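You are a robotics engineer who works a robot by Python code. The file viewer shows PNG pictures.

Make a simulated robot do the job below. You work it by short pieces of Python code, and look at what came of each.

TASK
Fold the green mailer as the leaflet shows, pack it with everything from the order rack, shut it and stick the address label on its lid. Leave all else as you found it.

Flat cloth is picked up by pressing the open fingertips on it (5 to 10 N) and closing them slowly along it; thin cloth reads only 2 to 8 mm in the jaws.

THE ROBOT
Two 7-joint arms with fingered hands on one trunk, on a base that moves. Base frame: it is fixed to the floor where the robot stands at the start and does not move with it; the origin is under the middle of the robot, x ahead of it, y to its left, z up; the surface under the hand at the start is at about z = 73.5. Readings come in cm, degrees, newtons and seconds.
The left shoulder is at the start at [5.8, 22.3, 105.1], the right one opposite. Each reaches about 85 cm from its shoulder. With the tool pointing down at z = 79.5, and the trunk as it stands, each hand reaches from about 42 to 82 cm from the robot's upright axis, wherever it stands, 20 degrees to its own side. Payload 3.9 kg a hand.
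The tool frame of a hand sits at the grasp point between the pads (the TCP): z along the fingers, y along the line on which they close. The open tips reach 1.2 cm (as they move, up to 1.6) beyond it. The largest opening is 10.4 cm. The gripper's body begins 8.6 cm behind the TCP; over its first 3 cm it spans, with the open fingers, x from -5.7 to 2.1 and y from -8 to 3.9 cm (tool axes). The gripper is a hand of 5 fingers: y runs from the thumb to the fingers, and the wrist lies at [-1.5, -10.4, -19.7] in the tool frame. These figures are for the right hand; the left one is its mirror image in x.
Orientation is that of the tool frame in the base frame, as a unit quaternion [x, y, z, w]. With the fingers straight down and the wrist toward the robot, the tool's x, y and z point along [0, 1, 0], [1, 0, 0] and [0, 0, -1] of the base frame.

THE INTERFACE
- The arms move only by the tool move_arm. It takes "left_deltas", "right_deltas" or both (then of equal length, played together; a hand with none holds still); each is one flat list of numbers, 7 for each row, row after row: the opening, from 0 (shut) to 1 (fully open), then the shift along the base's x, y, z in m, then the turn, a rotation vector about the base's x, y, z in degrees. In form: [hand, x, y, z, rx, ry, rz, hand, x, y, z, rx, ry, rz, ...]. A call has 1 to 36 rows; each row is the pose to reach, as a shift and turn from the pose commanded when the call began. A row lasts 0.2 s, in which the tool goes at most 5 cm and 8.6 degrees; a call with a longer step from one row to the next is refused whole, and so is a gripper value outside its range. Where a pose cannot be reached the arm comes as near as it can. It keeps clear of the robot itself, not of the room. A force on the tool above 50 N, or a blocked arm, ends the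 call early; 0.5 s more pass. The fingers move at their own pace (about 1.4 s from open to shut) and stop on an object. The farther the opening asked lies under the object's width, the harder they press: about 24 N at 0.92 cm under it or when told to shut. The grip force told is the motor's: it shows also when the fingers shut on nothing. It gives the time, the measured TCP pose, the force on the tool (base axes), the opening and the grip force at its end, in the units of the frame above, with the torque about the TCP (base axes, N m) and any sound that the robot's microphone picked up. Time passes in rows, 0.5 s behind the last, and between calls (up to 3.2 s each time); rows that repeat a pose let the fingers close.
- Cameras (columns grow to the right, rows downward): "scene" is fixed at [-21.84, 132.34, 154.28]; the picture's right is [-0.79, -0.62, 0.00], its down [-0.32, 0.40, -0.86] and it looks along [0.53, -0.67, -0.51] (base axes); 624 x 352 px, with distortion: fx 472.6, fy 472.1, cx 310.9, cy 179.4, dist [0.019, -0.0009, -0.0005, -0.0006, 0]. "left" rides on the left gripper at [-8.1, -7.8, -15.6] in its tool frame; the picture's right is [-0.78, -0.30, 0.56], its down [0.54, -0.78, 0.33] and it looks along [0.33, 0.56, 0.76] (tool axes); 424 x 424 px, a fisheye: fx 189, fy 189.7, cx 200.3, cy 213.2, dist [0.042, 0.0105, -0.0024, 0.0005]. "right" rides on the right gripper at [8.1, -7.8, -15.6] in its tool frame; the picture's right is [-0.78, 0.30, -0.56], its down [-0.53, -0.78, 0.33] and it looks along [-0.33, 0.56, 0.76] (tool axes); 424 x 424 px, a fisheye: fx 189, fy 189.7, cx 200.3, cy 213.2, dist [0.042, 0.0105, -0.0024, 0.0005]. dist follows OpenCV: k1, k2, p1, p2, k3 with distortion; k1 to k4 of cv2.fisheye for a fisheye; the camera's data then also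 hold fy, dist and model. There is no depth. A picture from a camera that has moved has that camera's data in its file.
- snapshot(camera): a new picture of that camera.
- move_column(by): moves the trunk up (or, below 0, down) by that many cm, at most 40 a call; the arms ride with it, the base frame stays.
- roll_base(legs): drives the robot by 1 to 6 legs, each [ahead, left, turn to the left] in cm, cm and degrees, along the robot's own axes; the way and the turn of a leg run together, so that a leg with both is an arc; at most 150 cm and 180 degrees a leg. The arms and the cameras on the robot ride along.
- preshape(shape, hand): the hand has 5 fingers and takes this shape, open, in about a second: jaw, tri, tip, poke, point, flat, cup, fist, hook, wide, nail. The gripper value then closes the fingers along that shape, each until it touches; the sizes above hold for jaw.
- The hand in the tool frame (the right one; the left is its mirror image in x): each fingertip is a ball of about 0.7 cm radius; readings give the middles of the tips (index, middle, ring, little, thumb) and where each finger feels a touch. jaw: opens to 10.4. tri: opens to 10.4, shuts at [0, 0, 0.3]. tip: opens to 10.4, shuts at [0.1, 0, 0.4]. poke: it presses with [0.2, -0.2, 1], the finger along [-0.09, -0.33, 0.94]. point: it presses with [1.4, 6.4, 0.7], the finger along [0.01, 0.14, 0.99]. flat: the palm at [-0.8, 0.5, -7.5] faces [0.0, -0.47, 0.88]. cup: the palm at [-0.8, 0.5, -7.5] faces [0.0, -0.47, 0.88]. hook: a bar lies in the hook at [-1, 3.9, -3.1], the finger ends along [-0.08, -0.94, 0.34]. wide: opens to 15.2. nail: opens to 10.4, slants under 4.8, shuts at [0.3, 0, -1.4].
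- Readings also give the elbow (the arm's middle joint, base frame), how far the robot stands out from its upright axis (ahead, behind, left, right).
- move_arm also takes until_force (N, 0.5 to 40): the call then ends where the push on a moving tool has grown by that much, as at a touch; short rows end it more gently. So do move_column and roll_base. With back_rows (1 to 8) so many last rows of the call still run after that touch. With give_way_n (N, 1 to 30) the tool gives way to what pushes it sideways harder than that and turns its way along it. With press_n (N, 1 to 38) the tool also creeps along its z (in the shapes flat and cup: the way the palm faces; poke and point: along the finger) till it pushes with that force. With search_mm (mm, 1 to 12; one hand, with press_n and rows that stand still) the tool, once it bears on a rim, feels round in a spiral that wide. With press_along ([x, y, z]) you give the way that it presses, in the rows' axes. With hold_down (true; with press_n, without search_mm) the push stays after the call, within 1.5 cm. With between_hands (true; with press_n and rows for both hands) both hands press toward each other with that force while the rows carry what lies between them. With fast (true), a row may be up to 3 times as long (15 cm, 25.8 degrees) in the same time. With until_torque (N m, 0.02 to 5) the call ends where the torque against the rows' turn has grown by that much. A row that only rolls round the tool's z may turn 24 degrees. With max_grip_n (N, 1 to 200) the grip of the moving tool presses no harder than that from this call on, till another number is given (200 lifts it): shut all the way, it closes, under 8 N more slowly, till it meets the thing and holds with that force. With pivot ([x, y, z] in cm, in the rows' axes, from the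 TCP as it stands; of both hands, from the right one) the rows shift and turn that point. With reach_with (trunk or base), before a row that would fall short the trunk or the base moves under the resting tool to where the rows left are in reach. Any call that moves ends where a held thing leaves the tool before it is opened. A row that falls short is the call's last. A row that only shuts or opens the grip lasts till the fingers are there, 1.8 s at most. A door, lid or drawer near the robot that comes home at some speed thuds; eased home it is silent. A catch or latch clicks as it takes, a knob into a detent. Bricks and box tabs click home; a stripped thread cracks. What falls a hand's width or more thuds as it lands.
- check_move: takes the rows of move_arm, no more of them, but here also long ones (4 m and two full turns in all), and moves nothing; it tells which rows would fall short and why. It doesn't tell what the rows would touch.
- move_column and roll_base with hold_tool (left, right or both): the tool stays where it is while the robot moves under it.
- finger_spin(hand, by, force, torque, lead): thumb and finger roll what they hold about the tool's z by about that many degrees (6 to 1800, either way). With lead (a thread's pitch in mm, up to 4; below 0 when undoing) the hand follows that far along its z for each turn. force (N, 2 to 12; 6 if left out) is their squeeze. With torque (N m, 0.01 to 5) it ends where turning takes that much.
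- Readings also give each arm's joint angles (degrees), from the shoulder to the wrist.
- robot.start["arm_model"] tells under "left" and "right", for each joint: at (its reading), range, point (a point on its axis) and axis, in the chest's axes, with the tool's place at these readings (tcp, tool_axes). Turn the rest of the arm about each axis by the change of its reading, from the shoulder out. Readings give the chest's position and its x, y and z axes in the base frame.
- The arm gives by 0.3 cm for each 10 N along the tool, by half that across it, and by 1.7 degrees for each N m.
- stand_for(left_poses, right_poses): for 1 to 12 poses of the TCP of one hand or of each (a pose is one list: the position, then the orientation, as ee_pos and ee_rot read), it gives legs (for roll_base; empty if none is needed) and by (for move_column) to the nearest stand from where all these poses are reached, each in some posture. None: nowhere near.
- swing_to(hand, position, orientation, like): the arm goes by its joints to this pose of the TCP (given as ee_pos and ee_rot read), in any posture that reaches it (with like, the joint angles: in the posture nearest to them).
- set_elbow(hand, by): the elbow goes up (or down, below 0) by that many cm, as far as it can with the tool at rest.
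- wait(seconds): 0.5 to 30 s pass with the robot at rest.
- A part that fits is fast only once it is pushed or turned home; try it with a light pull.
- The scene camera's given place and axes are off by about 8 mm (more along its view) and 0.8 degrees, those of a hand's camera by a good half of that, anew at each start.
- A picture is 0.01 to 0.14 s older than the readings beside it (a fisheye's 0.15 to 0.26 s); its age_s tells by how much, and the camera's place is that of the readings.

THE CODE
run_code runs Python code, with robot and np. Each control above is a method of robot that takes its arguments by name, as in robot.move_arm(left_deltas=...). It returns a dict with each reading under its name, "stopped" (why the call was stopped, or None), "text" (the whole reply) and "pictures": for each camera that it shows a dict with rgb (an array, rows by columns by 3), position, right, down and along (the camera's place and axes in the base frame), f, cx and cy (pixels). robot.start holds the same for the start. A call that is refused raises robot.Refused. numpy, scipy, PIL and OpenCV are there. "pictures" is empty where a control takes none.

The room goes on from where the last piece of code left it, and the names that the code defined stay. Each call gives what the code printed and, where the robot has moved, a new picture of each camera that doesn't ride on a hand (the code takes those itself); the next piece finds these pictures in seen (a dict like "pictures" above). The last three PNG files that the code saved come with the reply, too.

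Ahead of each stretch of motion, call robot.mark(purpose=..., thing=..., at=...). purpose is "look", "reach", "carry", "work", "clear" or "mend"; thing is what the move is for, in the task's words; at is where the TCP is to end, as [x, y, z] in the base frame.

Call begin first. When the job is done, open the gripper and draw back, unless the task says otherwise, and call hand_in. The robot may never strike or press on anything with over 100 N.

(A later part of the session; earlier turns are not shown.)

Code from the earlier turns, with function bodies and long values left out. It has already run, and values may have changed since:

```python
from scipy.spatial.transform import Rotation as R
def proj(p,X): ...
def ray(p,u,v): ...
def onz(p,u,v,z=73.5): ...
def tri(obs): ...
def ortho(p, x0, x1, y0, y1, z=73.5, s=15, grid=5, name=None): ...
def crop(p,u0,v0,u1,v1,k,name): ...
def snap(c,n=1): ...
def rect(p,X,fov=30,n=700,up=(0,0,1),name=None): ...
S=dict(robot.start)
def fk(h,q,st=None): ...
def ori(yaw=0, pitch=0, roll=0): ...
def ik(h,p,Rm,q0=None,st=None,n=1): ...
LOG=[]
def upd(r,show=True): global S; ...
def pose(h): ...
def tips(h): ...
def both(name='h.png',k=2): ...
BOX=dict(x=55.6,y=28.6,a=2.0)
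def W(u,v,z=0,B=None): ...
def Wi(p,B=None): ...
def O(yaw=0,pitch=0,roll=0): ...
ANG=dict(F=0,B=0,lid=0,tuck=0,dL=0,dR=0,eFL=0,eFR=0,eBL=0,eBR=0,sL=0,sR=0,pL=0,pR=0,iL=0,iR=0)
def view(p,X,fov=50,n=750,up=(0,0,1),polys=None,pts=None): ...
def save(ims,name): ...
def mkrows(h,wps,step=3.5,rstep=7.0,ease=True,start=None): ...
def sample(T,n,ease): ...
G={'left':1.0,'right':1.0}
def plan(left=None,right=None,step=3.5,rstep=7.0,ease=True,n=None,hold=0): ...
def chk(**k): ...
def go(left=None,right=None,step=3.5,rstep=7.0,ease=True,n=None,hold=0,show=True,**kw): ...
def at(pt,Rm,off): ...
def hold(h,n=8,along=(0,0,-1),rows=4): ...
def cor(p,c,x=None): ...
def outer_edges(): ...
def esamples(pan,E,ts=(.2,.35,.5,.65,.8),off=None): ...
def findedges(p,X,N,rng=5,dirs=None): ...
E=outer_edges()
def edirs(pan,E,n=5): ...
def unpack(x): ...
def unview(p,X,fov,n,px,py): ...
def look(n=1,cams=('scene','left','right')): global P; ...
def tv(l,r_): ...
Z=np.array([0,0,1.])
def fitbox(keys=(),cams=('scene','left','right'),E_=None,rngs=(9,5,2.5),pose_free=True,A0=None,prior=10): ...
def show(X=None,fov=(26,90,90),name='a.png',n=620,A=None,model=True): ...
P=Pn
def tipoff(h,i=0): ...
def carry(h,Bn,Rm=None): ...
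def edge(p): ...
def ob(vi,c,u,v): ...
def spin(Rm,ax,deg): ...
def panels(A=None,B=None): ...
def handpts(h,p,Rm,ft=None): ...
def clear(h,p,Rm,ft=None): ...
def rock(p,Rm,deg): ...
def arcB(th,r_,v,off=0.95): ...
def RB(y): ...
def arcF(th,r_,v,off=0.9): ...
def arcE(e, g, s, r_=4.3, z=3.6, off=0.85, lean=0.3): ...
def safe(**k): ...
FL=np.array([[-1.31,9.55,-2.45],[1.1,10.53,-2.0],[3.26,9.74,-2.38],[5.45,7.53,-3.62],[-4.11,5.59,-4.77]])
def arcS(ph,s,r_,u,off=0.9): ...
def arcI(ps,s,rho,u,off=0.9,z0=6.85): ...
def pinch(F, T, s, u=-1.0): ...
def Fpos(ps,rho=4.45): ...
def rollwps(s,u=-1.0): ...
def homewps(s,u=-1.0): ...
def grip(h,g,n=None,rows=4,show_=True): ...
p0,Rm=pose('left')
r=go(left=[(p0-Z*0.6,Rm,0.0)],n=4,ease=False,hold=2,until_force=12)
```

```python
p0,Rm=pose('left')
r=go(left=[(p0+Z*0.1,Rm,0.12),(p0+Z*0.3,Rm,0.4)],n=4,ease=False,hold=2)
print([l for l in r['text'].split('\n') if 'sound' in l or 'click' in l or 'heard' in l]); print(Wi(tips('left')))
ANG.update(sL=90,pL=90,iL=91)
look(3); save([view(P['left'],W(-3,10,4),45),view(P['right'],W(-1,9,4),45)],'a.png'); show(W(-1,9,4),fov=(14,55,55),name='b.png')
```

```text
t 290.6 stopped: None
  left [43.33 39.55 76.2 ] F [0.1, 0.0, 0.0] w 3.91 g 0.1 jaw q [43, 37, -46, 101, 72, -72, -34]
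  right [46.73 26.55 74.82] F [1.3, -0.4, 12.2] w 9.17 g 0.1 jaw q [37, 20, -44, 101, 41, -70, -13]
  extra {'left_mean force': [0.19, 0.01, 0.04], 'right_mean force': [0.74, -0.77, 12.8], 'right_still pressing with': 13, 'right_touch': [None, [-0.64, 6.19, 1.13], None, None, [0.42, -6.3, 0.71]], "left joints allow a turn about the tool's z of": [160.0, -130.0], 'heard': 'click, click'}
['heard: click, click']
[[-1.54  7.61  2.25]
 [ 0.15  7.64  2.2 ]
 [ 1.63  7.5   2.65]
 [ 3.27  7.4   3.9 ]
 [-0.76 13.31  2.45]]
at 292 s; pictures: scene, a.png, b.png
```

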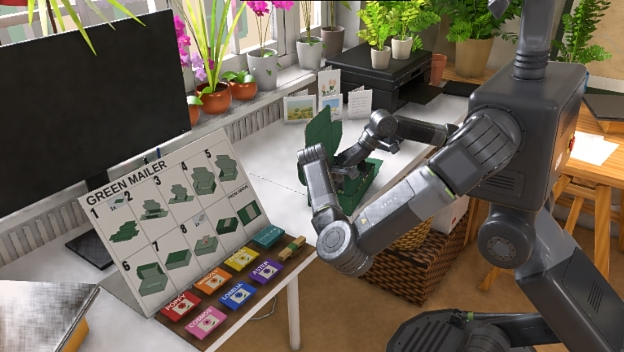

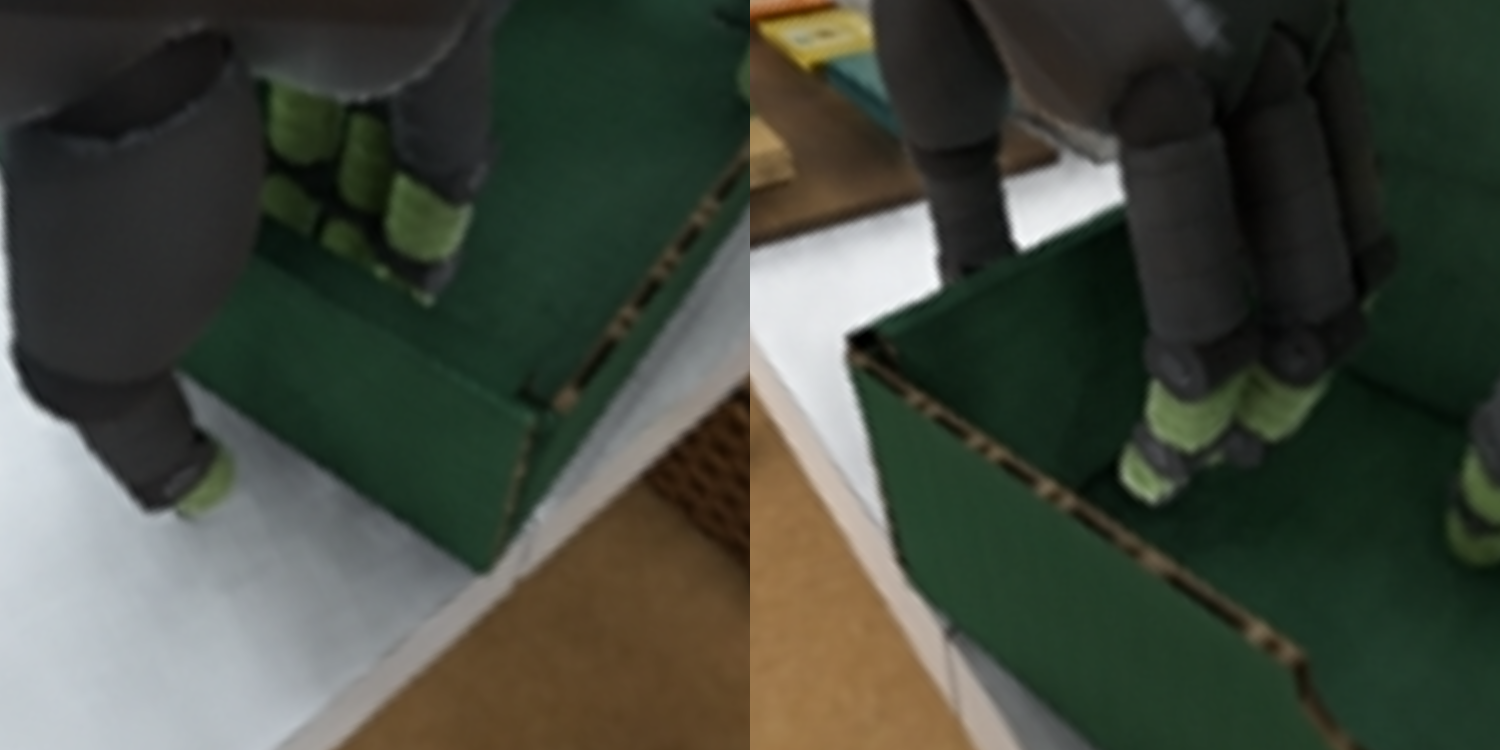

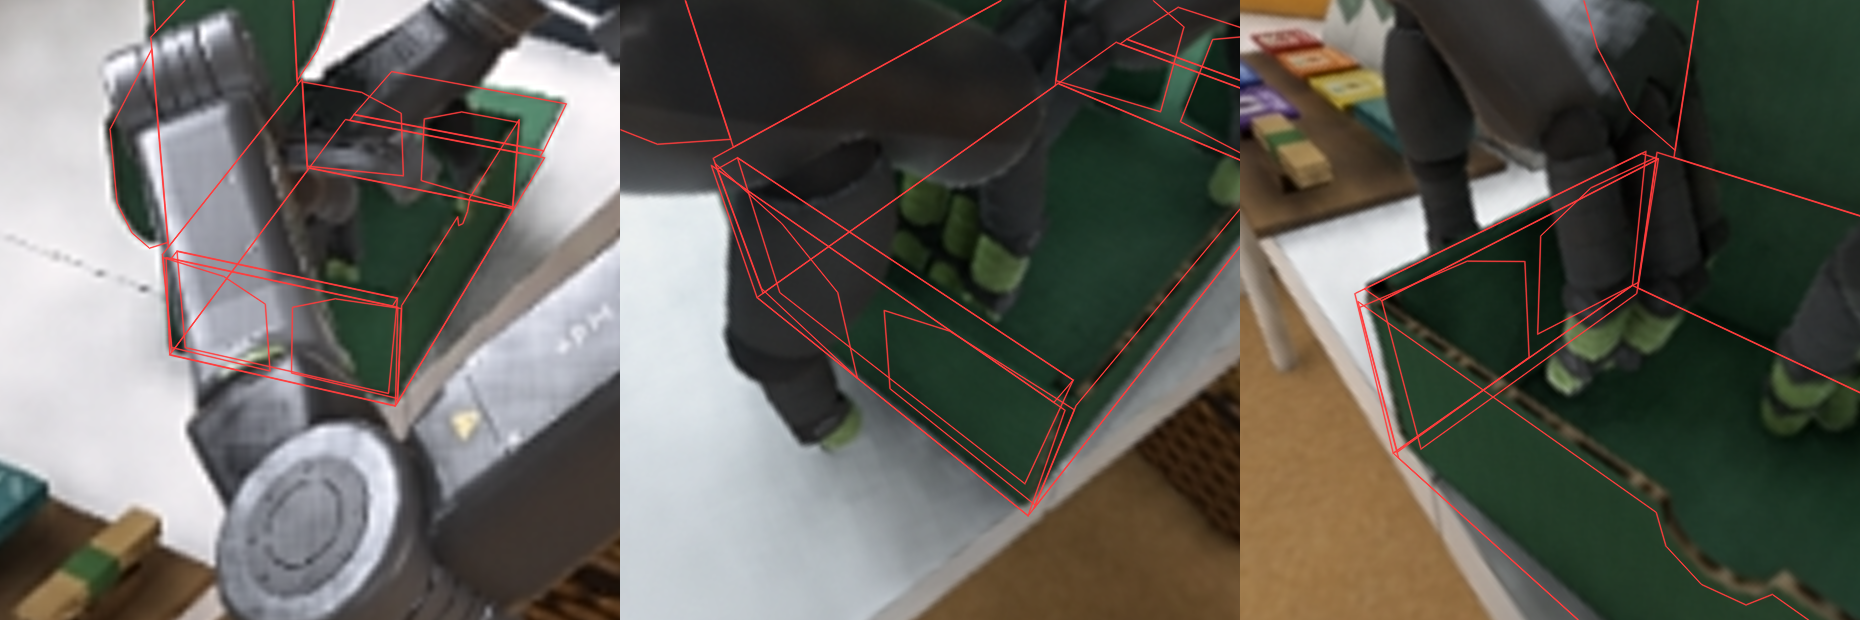

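```python
robot.mark(purpose='carry',thing='green mailer, turned so its right side wall overhangs',at=list(W(-1,10.5,2.7,dict(BOX,x=46.9,y=30.5,a=-10.5))))
pR,RRc=pose('right'); pL,RLc=pose('left')
go(right=[(pR+Z*0.6,RRc,0.8),(pR+Z*3,RRc,0.55),(pR+Z*8.5,O(47,3),0.5)],left=[(pL,RLc,0.1),(pL,RLc,0.0)],step=2,max_grip_n=12,hold=1)
Bn=dict(BOX,x=46.9,y=30.5,a=-10.5); Bo=dict(BOX)
Lw=[]
for t in (1/3,2/3,1):
    Bi={k:Bo[k]+(Bn[k]-Bo[k])*t for k in Bo}; Lw.append(carry('left',Bi))
FR=FL*[-1,1,1]
RS=ori(25-10.5,21); p1=at(W(-10,-22,3.5,Bn),RS,FR[1])
Rw=[(np.array([37,17,82.5]),ori(50,15),0.5),(np.array([29,8,77]),ori(32,21),0.5),(p1,RS,0.5)]
r=safe(left=Lw,right=Rw,step=3,rstep=5)
if r:
    BOX.update(Bn)
    upd(robot.preshape(shape='flat',hand='right'),False); G['right']=1.0
    E2=[e for e in E if e[0] not in ('iL','eFL','eFR','eBL','eBR')]+[('sL',0),('F',0),('sR',0),('sR',1),('sR',3)][:2]
    look(2); A,B=fitbox(['B'],E_=E2,rngs=(10,6,4,2.5)); BOX.update(B); ANG.update(A); show(W(0,-3,3),fov=(24,95,95))
```

```text
t 294.7 stopped: None
  left [43.38 39.49 76.06] F [0.2, -0.6, 0.4] w 0.66 g 11.7 jaw q [42, 37, -46, 101, 72, -72, -34]
  right [46.46 26.52 82.29] F [-1.1, -0.2, -0.5] w 5.17 g 0.1 jaw q [43, 20, -39, 105, 50, -80, -9]
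  extra {'left_touch': [[-0.59, 0.35, 0.39], [1.1, 0.38, 0.34], [2.78, 0.05, 0.07], None, [-0.02, -0.63, 0.23]], "left joints allow a turn about the tool's z of": [140.0, -130.0], "right joints allow a turn about the tool's z of": [90.0, -170.0]}
t 298.7 stopped: None
  left [47.69 40.97 76.34] F [0.4, 0.8, -0.3] w 0.64 g 12.5 jaw q [54, 29, -49, 78, 85, -85, -68]
  right [24.02  9.53 71.43] F [0.3, -0.5, 0.1] w 5.17 g 0.1 jaw q [-49, 14, -2, 139, 8, -25, -2]
  extra {'left_touch': [[-0.63, 0.33, 0.44], [0.92, 0.22, 0.42], [2.66, 0.05, 0.02], None, [0.16, -0.57, 0.21]], "left joints allow a turn about the tool's z of": [120.0, -150.0], "right joints allow a turn about the tool's z of": [20.0, -280.0]}
fit [48.51 30.11 -4.11 86.98] [('scene', 47), ('left', 18), ('right', 13)] rms 1.0
at 300 s; pictures: scene, a.png
```

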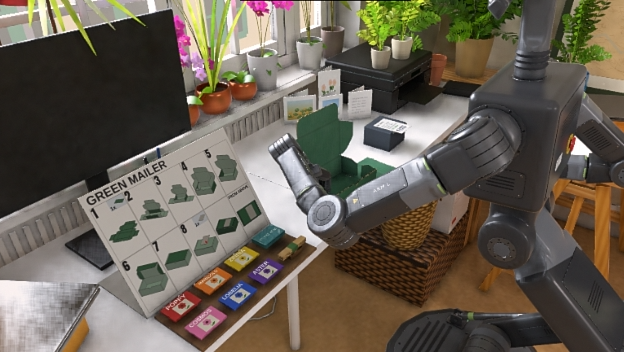

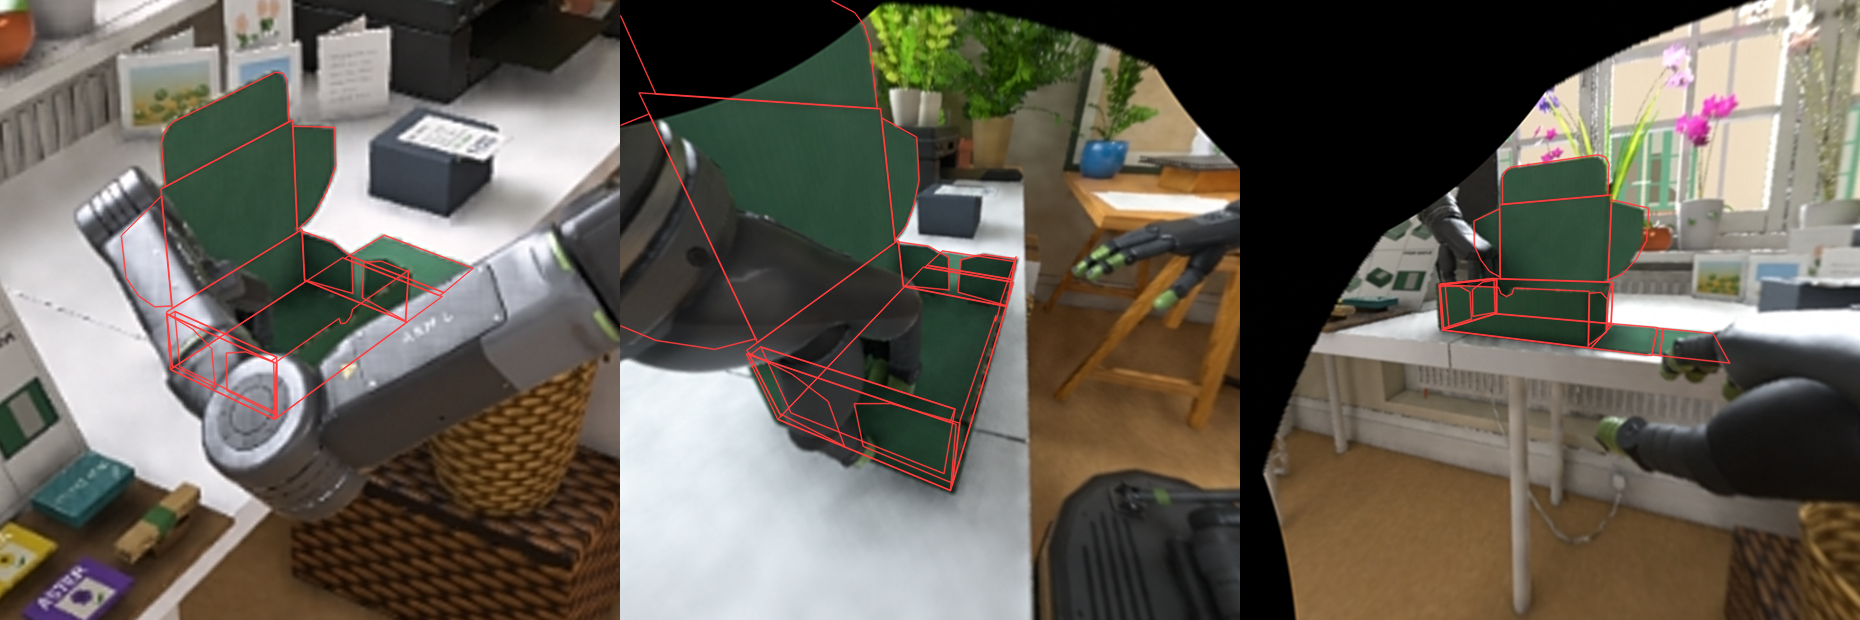

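```python
print(edge(W(-6.2,-22)),edge(W(-6.7,-10.85)))
pL,RLc=pose('left'); Q=R.from_euler('z',-7,degrees=True).as_matrix()
r=safe(left=[(pL+[-1.7,0,0],RLc,0.0),(pL+[-1.7,0,-0.0],Q@RLc,0.0)],step=0.6,rstep=2,max_grip_n=20)
BOX.update(x=45.6,a=-10.5)
look(2); A,B=fitbox(['B'],E_=E2,rngs=(12,8,4,2.5)); BOX.update(B); ANG.update(A); show(W(0,-3,3),fov=(24,95,95))
print(edge(W(-6.2,-22)),edge(W(-6.7,-10.85)),S['right_fingertips'])
```

```text
1.7723534792711275 2.4613510900534767
t 301.9 stopped: None
  left [46.04 40.86 76.19] F [0.0, -0.2, -0.8] w 0.47 g 20.2 jaw q [53, 29, -49, 80, 86, -87, -73]
  right [24.02  9.54 71.44] F [0.8, -0.8, -0.1] w 0.0 g 0.0 flat q [-49, 14, -2, 139, 8, -25, -2]
  extra {'left_touch': [[-0.49, 0.46, 0.35], [1.03, 0.23, 0.33], [2.62, 0.11, -0.03], [4.24, -0.15, -1.29], [0.08, -0.59, 0.2]], "left joints allow a turn about the tool's z of": [120.0, -170.0]}
fit [ 45.2   30.14 -12.05  86.23] [('scene', 33), ('left', 8), ('right', 10)] rms 0.85
-4.383128669991072 -2.1621229447882406 [[1.22, 9.57, -2.36], [-1.07, 10.66, -2.0], [-3.3, 9.75, -2.45], [-5.55, 7.59, -3.59], [4.05, 5.7, -4.7]]
at 302 s; pictures: scene, a.png
```

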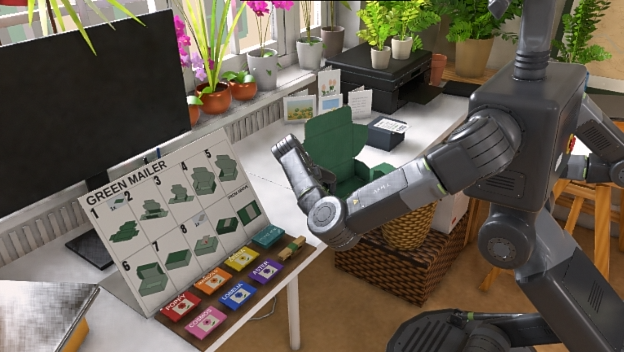

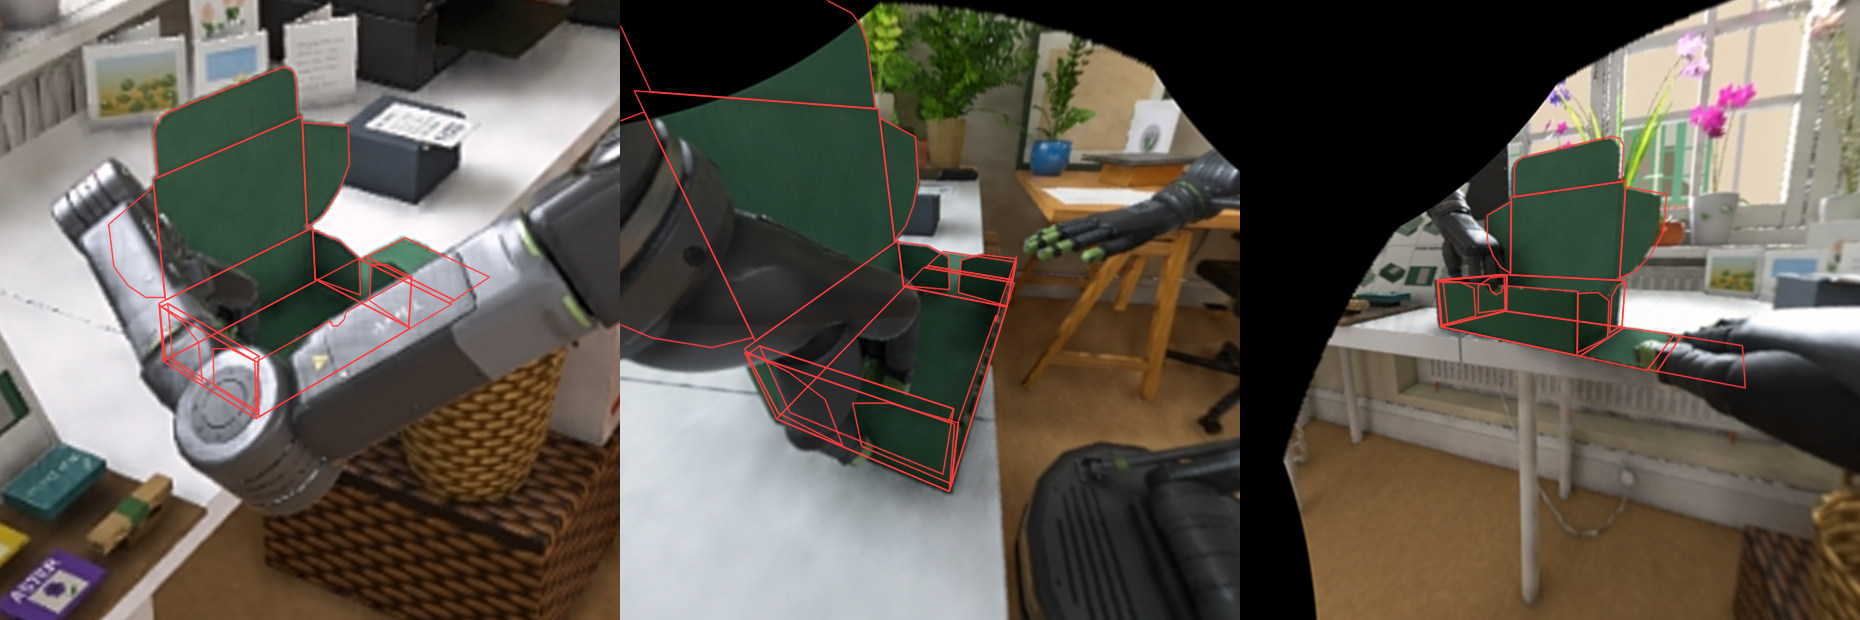

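```python
robot.mark(purpose='reach',thing='base of the green mailer and underside of its right side wall',at=list(W(-0.55,3.5,1.3)))
pL,RLc=pose('left')
RH=O(-30,0.5,5); ph=W(-0.6,3.5,1.8)
RS=O(25,21); ps=at(W(-9.3,-22,-1.2),RS,FR[1])
go(left=[(pL,RLc,0.3),(pL+Z*1,RLc,0.4)],n=3,show=False)
Lw=[(pL+Z*6.2,RLc,0.45),(W(-1.5,6,9.3),O(-62,0.5,2),0.55),(W(-0.9,3.7,8),O(-35,0.5,5),0.7),(W(-0.6,3.5,3.2),RH,0.8),(ph,RH,1.0)]
r=safe(left=Lw,right=[(at(W(-9.5,-22,2),RS,FR[1]),RS),(ps,RS)],step=2.5,hold=1,show=False)
if r:
    go(left=[(ph-Z*0.9,RH)],step=0.3,ease=False,until_force=5,show=False)
    hold('left',15,rows=3)
    look(2); A,B=fitbox(['B'],E_=E2,rngs=(10,6,4,2.5)); BOX.update(B); ANG.update(A); show(W(0,-6,4),fov=(24,95,80)); print(Wi(tips('left')),Wi(tips('right')))
```

```text
t 310.7 stopped: None
  left [45.34 33.54 74.8 ] F [-3.8, 0.6, 10.2] w 9.96 g 0.0 jaw q [38, 27, -52, 108, 30, -69, 12]
  right [22.31  9.42 66.84] F [0.1, -0.5, 0.7] w 0.0 g 0.0 flat q [-50, 11, -4, 130, 6, -16, -3]
  extra {'left_mean force': [-2.47, 1.28, 7.92], 'left_still pressing with': 15, 'left_touch': [None, None, None, [4.58, 6.37, -1.58], [-0.15, -6.33, 0.68]], 'right_mean force': [-0.18, 0.3, 0.08], "left joints allow a turn about the tool's z of": [190.0, -100.0]}
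fit [ 45.38  30.19 -12.4   84.13] [('scene', 48), ('left', 28), ('right', 24)] rms 0.73
[[ 3.94 -0.07  1.04]
 [ 4.98  1.34  1.12]
 [ 5.89  2.74  1.76]
 [ 6.09  3.89  3.76]
 [-5.72  6.17  0.91]] [[-11.29 -20.69  -1.02]
 [ -9.27 -22.27  -0.96]
 [ -9.23 -24.72  -0.87]
 [-10.47 -27.79  -0.58]
 [-16.52 -20.03  -0.23]]
at 311 s; pictures: scene, a.png
```

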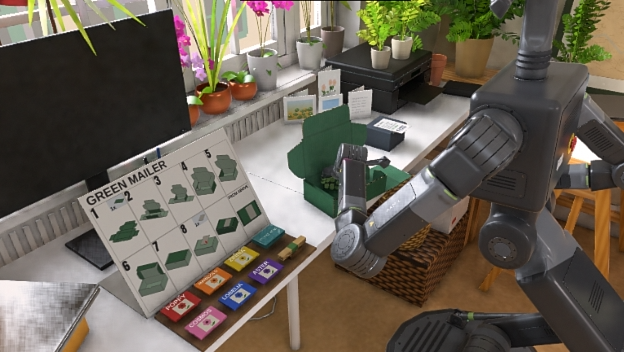

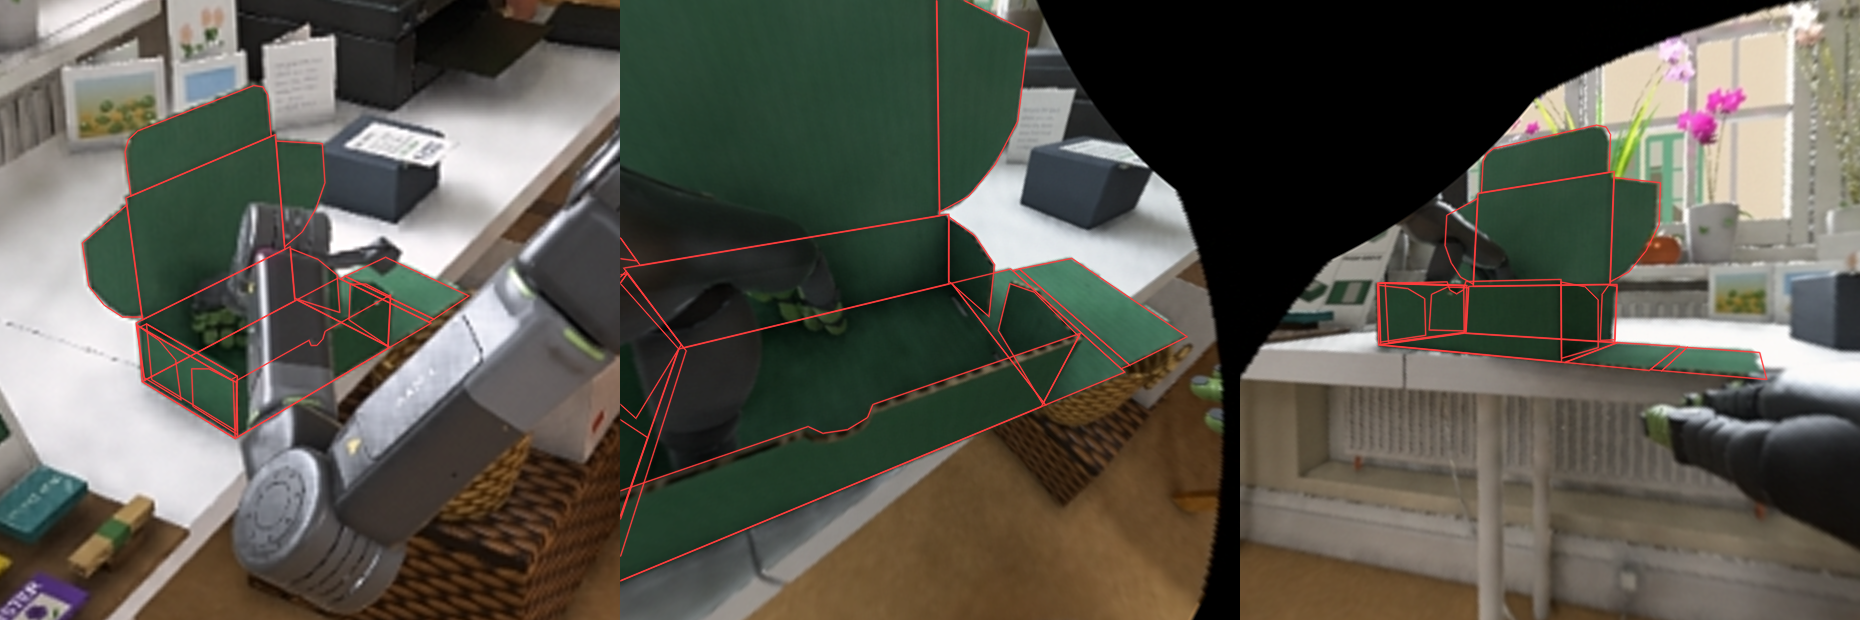

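```python
IR=FR[0]
robot.mark(purpose='work',thing='fold up the right side wall',at=list(at(arcS(88,-1,10.3,-2.5),O(45,21),IR)))
wp=[(at(W(-4.6,-22,-1.2),RS,FR[1]),RS),(at(W(-4.6,-22,1.1),RS,FR[1]),RS)]+[(at(arcS(ph,-1,r_,u),O(y,21),IR),O(y,21)) for ph,r_,u,y in ((18,9.7,-4.8,27),(26,9.9,-3.2,30),(38,10.1,-2.5,34),(50,10.2,-2.5,38),(63,10.3,-2.5,41),(76,10.3,-2.5,43),(88,10.3,-2.5,43))]
r=safe(right=wp,step=1.2,until_force=7,hold=1)
if r:
    look(2); show(W(-2,-10,5),A=dict(ANG,sR=86),fov=(20,80,80)); print(Wi(tips('right')))
```

```text
t 320.8 stopped: None
  left [45.44 33.61 74.84] F [-1.1, 0.7, 15.6] w 9.91 g 0.1 jaw q [38, 27, -52, 108, 31, -69, 12]
  right [34.14 13.64 78.3 ] F [0.2, -0.2, -0.5] w 9.58 g 0.0 flat q [-16, 30, -10, 140, 22, -51, 2]
  extra {'left_still pressing with': 15, 'left_touch': [None, [0.75, 6.04, 1.17], None, [4.73, 6.34, -1.57], [-0.3, -6.18, 0.85]], 'right_touch': [[1.56, 10.29, -2.26], None, None, None, None], "right joints allow a turn about the tool's z of": [40.0, -290.0]}
[[ -2.26 -12.27  10.45]
 [  0.08 -13.15  10.4 ]
 [  0.83 -15.42  10.62]
 [  0.58 -18.72  10.9 ]
 [ -7.54 -13.16  11.24]]
at 321 s; pictures: scene, a.png
```

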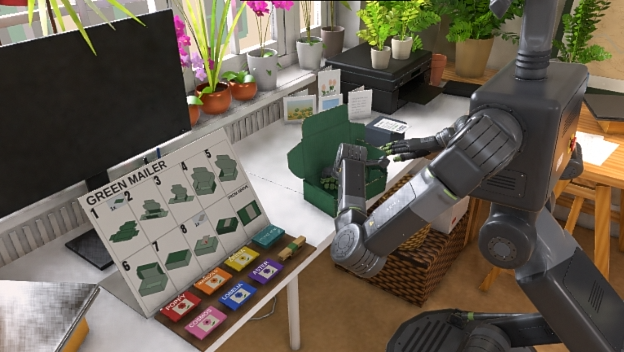

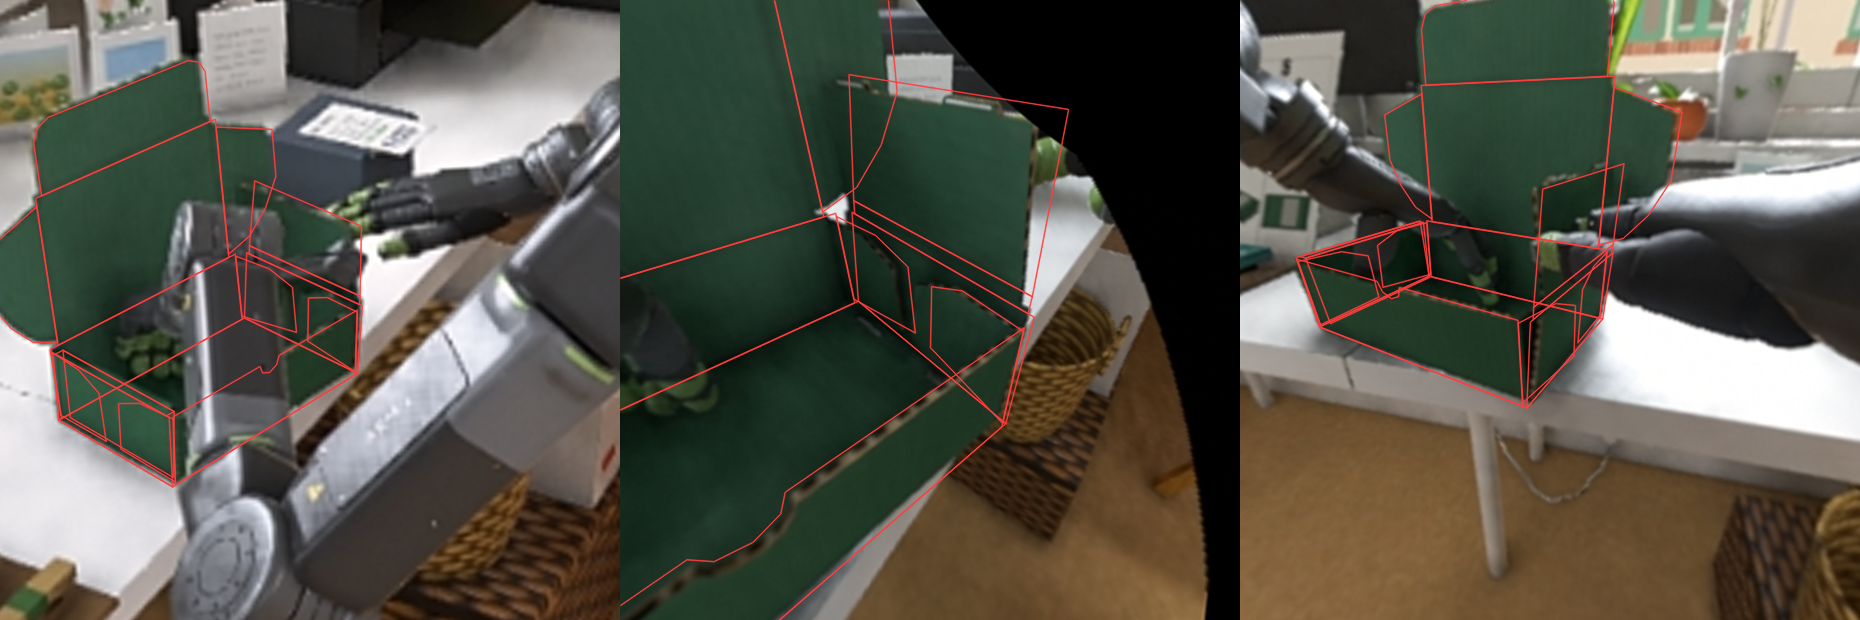

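```python
robot.mark(purpose='work',thing='roll the right side wall over the corner flaps',at=list(at(arcI(80,-1,5,-1.5),O(43,21),IR)))
wp=[(at(arcI(ps,-1,rho,u),O(43,21),IR),O(43,21)) for ps,rho,u in ((0,4.3,-2),(15,4.7,-1.7),(30,5,-1.5),(47,5,-1.5),(64,5,-1.5),(80,5,-1.5))]
r=safe(right=wp,step=1.0,until_force=8,hold=4)
if r and not r['stopped']:
    look(1); show(W(-2,-9,5),fov=(16,60,60),model=False,name='b.png')
    pp=pinch((18.5,12),(24.3,7.3),-1)
    robot.mark(purpose='reach',thing='right side wall, to pinch it shut',at=list(pp[0]))
    wp=[(at(W(-1.5,-9,11.3),O(52,21),IR),O(52,21)),(at(W(-1.5,-13,12.5),O(64,24),IR),O(64,24)),(at(W(-1.8,-16,14.5),O(78,30),IR),O(78,30)),(pp[0]+(W(0,-1.5)-W(0,0)),pp[1])]
    jft=[[0.6,5.9,0.3],[-1.1,5.9,0.4],[-2.8,6,0],[-4.3,5.7,-1.9],[0,-6,0.2]]
    print([clear('right',*w) for w in wp],clear('right',*wp[-1],jft))
    r=safe(right=wp,step=3,show=False)
    if r:
        upd(robot.preshape(shape='jaw',hand='right')); G['right']=1.0
        look(2); A,B=fitbox(['B'],E_=[e for e in E2 if e[0]!='iR'],rngs=(6,4,2.5)); print(B); show(W(-2,-10,5),fov=(18,65,75),A=dict(ANG,sR=68,pR=45,iR=5)); print(Wi(tips('right')))
```

```text
t 325.4 stopped: None
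  left [45.41 33.6  74.85] F [-1.6, 0.6, 15.0] w 9.84 g 0.0 jaw q [38, 27, -52, 108, 31, -69, 12]
  right [36.44 19.43 76.29] F [1.1, -0.3, 2.2] w 0.0 g 0.1 flat q [-9, 20, -21, 133, 12, -54, 2]
  extra {'left_mean force': [-1.63, 1.06, 15.52], 'left_still pressing with': 15, 'left_touch': [None, [0.71, 6.27, 1.09], None, [4.73, 6.31, -1.76], [-0.34, -6.31, 0.84]], 'right_mean force': [-0.45, -0.54, 2.4], 'right_touch': [[1.29, 9.44, -1.84], [-0.98, 10.39, -1.3], None, None, None], "right joints allow a turn about the tool's z of": [30.0, -300.0]}
[{}, {}, {}, {}] {'table': (5.2, 't1')}
t 328.9 stopped: None
  left [45.45 33.36 74.72] F [-2.8, 1.4, 15.5] w 9.89 g 0.1 jaw q [38, 27, -52, 108, 30, -69, 12]
  right [39.39  7.78 83.4 ] F [0.7, -0.6, 0.1] w 9.74 g 0.1 jaw q [7, 51, -8, 103, 122, -63, -77]
  extra {'left_still pressing with': 15, 'left_touch': [None, [0.66, 6.12, 1.09], None, [4.83, 6.45, -1.67], [0.06, -6.1, 0.72]]}
fit [ 45.51  30.16 -10.93  84.24] [('scene', 42), ('left', 13), ('right', 29)] rms 0.97
{'x': np.float64(45.5063759555434), 'y': np.float64(30.163384989698688), 'a': np.float64(-10.9313621428386), 'z': 0.25}
[[ -1.61 -18.29  13.58]
 [  0.08 -18.01  13.56]
 [  1.75 -18.26  14.14]
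 [  3.41 -19.8   15.29]
 [ -1.87 -27.02   6.31]]
at 329 s; pictures: scene, b.png, a.png
```

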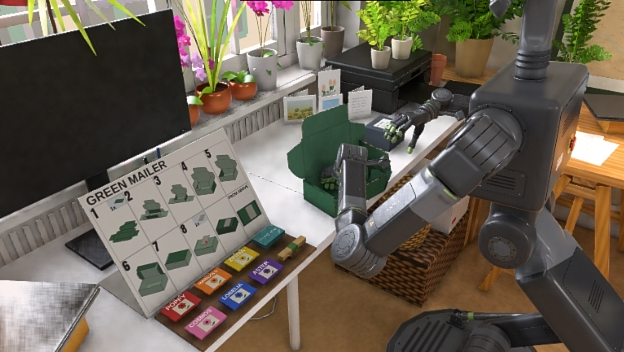

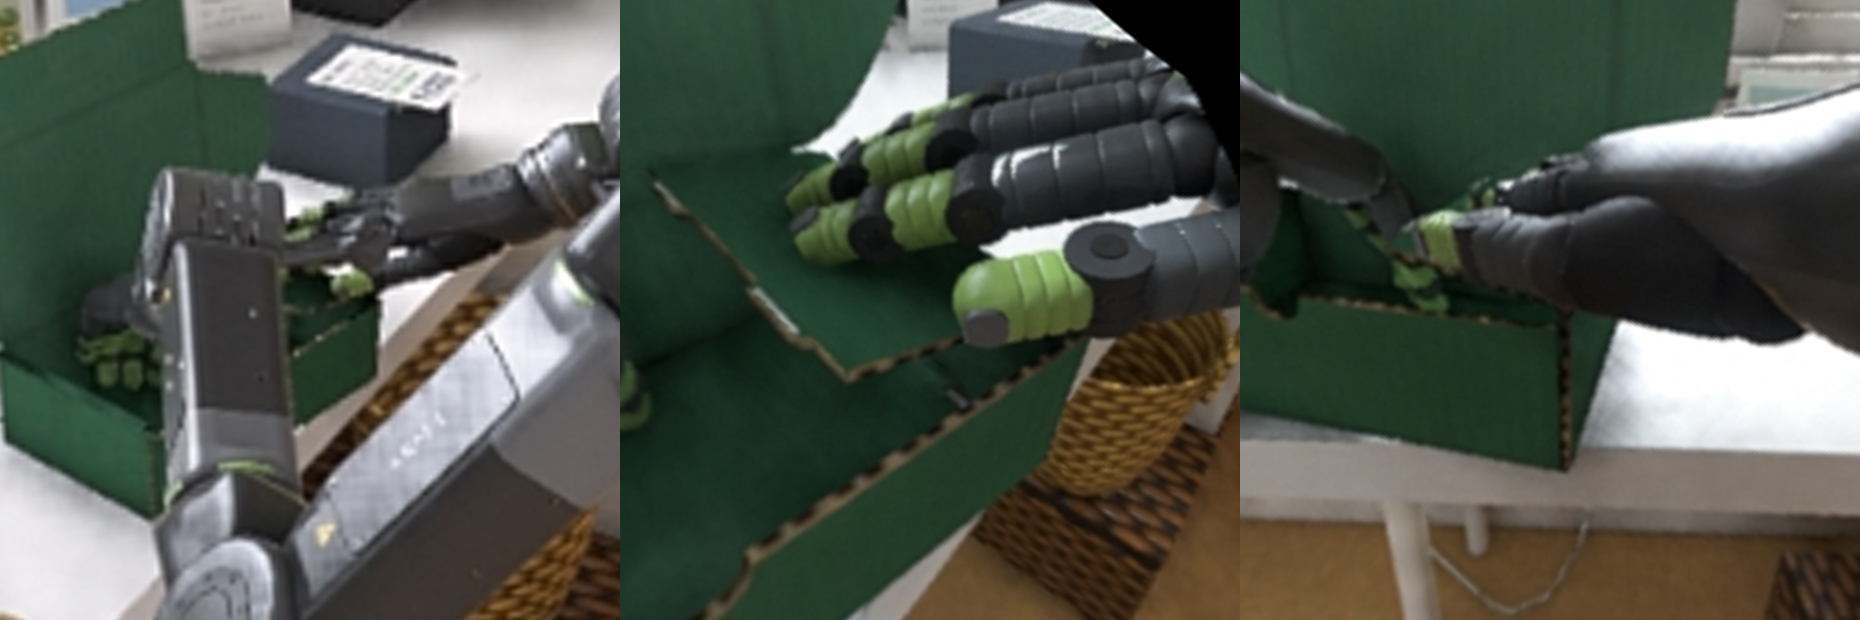

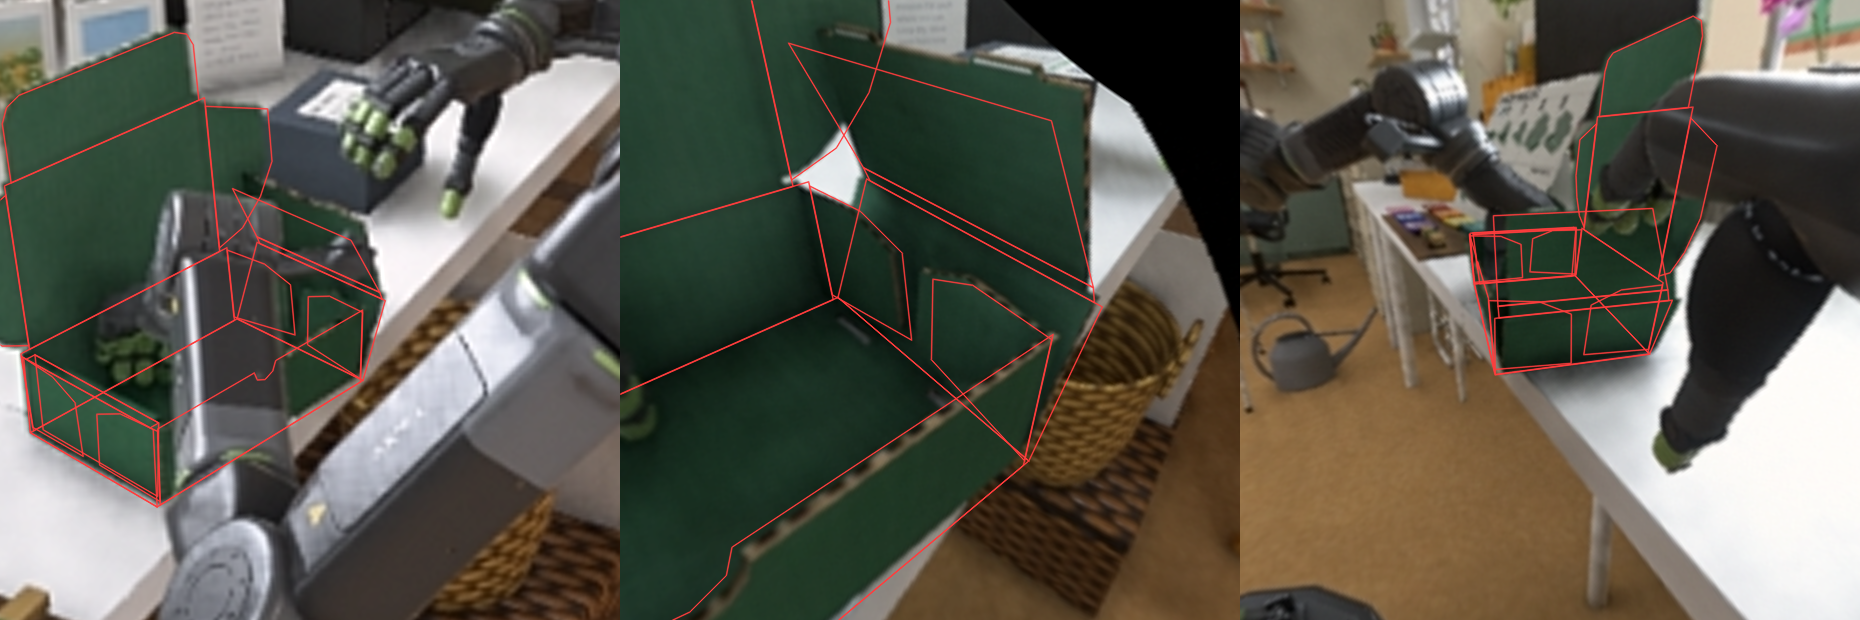

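```python
BOX.update(x=45.45,y=30.17,a=-11.6); ANG['B']=84.3
a,b=rollwps(-1)
a[0]=pinch((15.3,11.8),(21.0,7.1),-1); a[1]=pinch((12.6,10.9),(18.4,6.1),-1); a[2]=pinch((9.6,10.6),(15.4,5.8),-1)
c=[pinch(Fpos(ps),(11.8,zt),-1) for ps,zt in ((148,2.4),(160,2.3))]
robot.mark(purpose='work',thing='roll the right side wall down and pinch its tabs into the slots',at=list(c[-1][0]))
r=safe(right=a[:1],step=2.5,show=False)
if r: r=safe(right=a[1:]+b+c,step=0.9,rstep=3.5,until_force=10,max_grip_n=24)
if r and not r['stopped']:
    look(1); show(W(-1,-9,4),fov=(14,55,55),model=False,name='b.png'); print(Wi(tips('right')))
```

```text
t 337.0 stopped: None
  left [45.47 33.38 74.55] F [-2.1, 1.3, 16.6] w 9.74 g 0.0 jaw q [38, 27, -52, 108, 30, -68, 12]
  right [42.7  20.82 76.62] F [-0.5, -2.1, 1.7] w 3.0 g 9.9 jaw q [38, 37, -45, 104, 73, -64, -34]
  extra {'left_still pressing with': 15, 'left_touch': [None, [0.65, 6.25, 1.09], None, [4.76, 6.27, -1.73], [-0.02, -6.06, 0.62]], 'right_touch': [[0.58, 1.57, 0.49], [-1.13, 1.54, 0.5], None, None, [0.05, -1.35, 0.21]], "right joints allow a turn about the tool's z of": [130.0, -160.0]}
[[ -1.37  -7.59   2.98]
 [  0.38  -7.54   3.13]
 [  1.94  -6.99   3.51]
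 [  3.49  -7.63   4.57]
 [ -0.79 -11.62   2.64]]
at 338 s; pictures: scene, b.png
```

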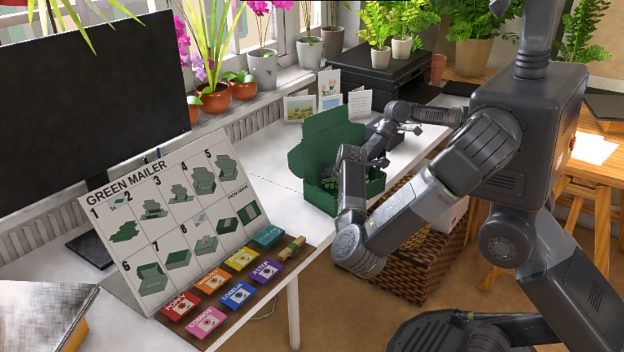

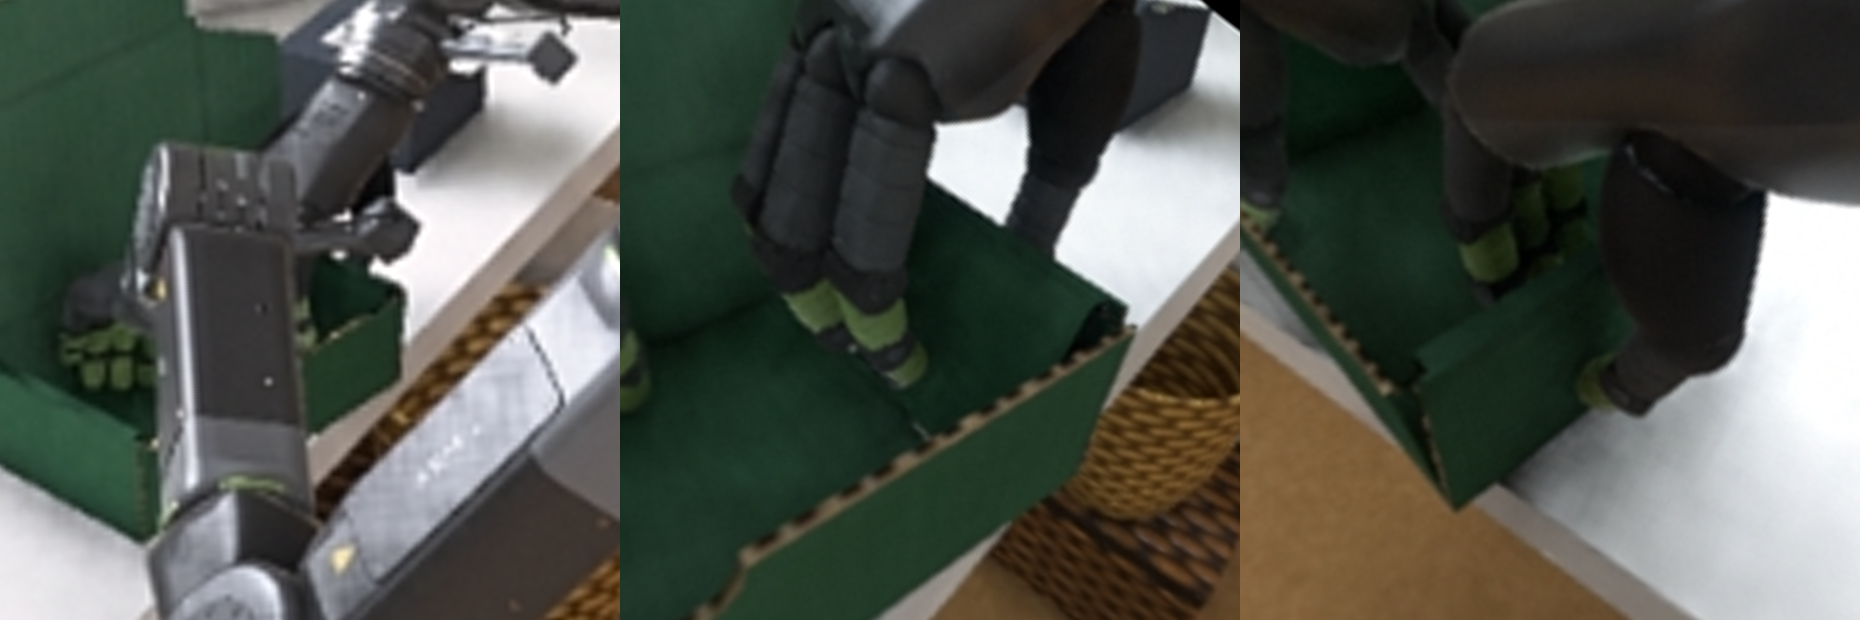

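```python
p0,Rm=pose('right'); l=Wi(p0); print(l)
r=go(right=[(W(l[0],-9.9,l[2]+0.2),O(90,5),0.12),(W(l[0],-10.2,l[2]+0.35),O(90,3),0.0),(W(l[0],-10.4,l[2]+0.35),O(90,2),0.0)],n=6,ease=False,hold=3,max_grip_n=24)
print(Wi(tips('right')))
look(1); show(W(-1,-9,4),fov=(14,55,55),model=False,name='b.png')
```

```text
[-0.81 -9.71  3.12]
t 341.9 stopped: None
  left [45.57 33.45 74.66] F [0.6, 1.2, 16.8] w 9.76 g 0.0 jaw q [38, 28, -52, 108, 30, -68, 12]
  right [42.5  20.25 76.48] F [-0.4, -0.3, -4.2] w 0.77 g 24.6 jaw q [41, 37, -47, 105, 71, -68, -31]
  extra {'left_mean force': [0.09, 1.48, 16.46], 'left_still pressing with': 15, 'left_touch': [None, [0.74, 6.2, 1.09], None, [4.66, 6.29, -1.6], [0.0, -6.39, 0.53]], 'right_mean force': [-0.47, -1.05, -4.15], 'right_touch': [[0.56, 0.62, 0.35], [-1.17, 0.59, 0.28], [-2.76, 0.64, -0.18], [-4.25, 0.6, -1.18], [-0.07, -0.39, 0.18]], "right joints allow a turn about the tool's z of": [120.0, -160.0]}
[[ -1.43  -9.33   2.77]
 [  0.28  -9.22   2.79]
 [  1.91  -9.2    3.06]
 [  3.43  -9.17   4.22]
 [ -0.92 -11.2    2.74]]
at 343 s; pictures: scene, b.png
```

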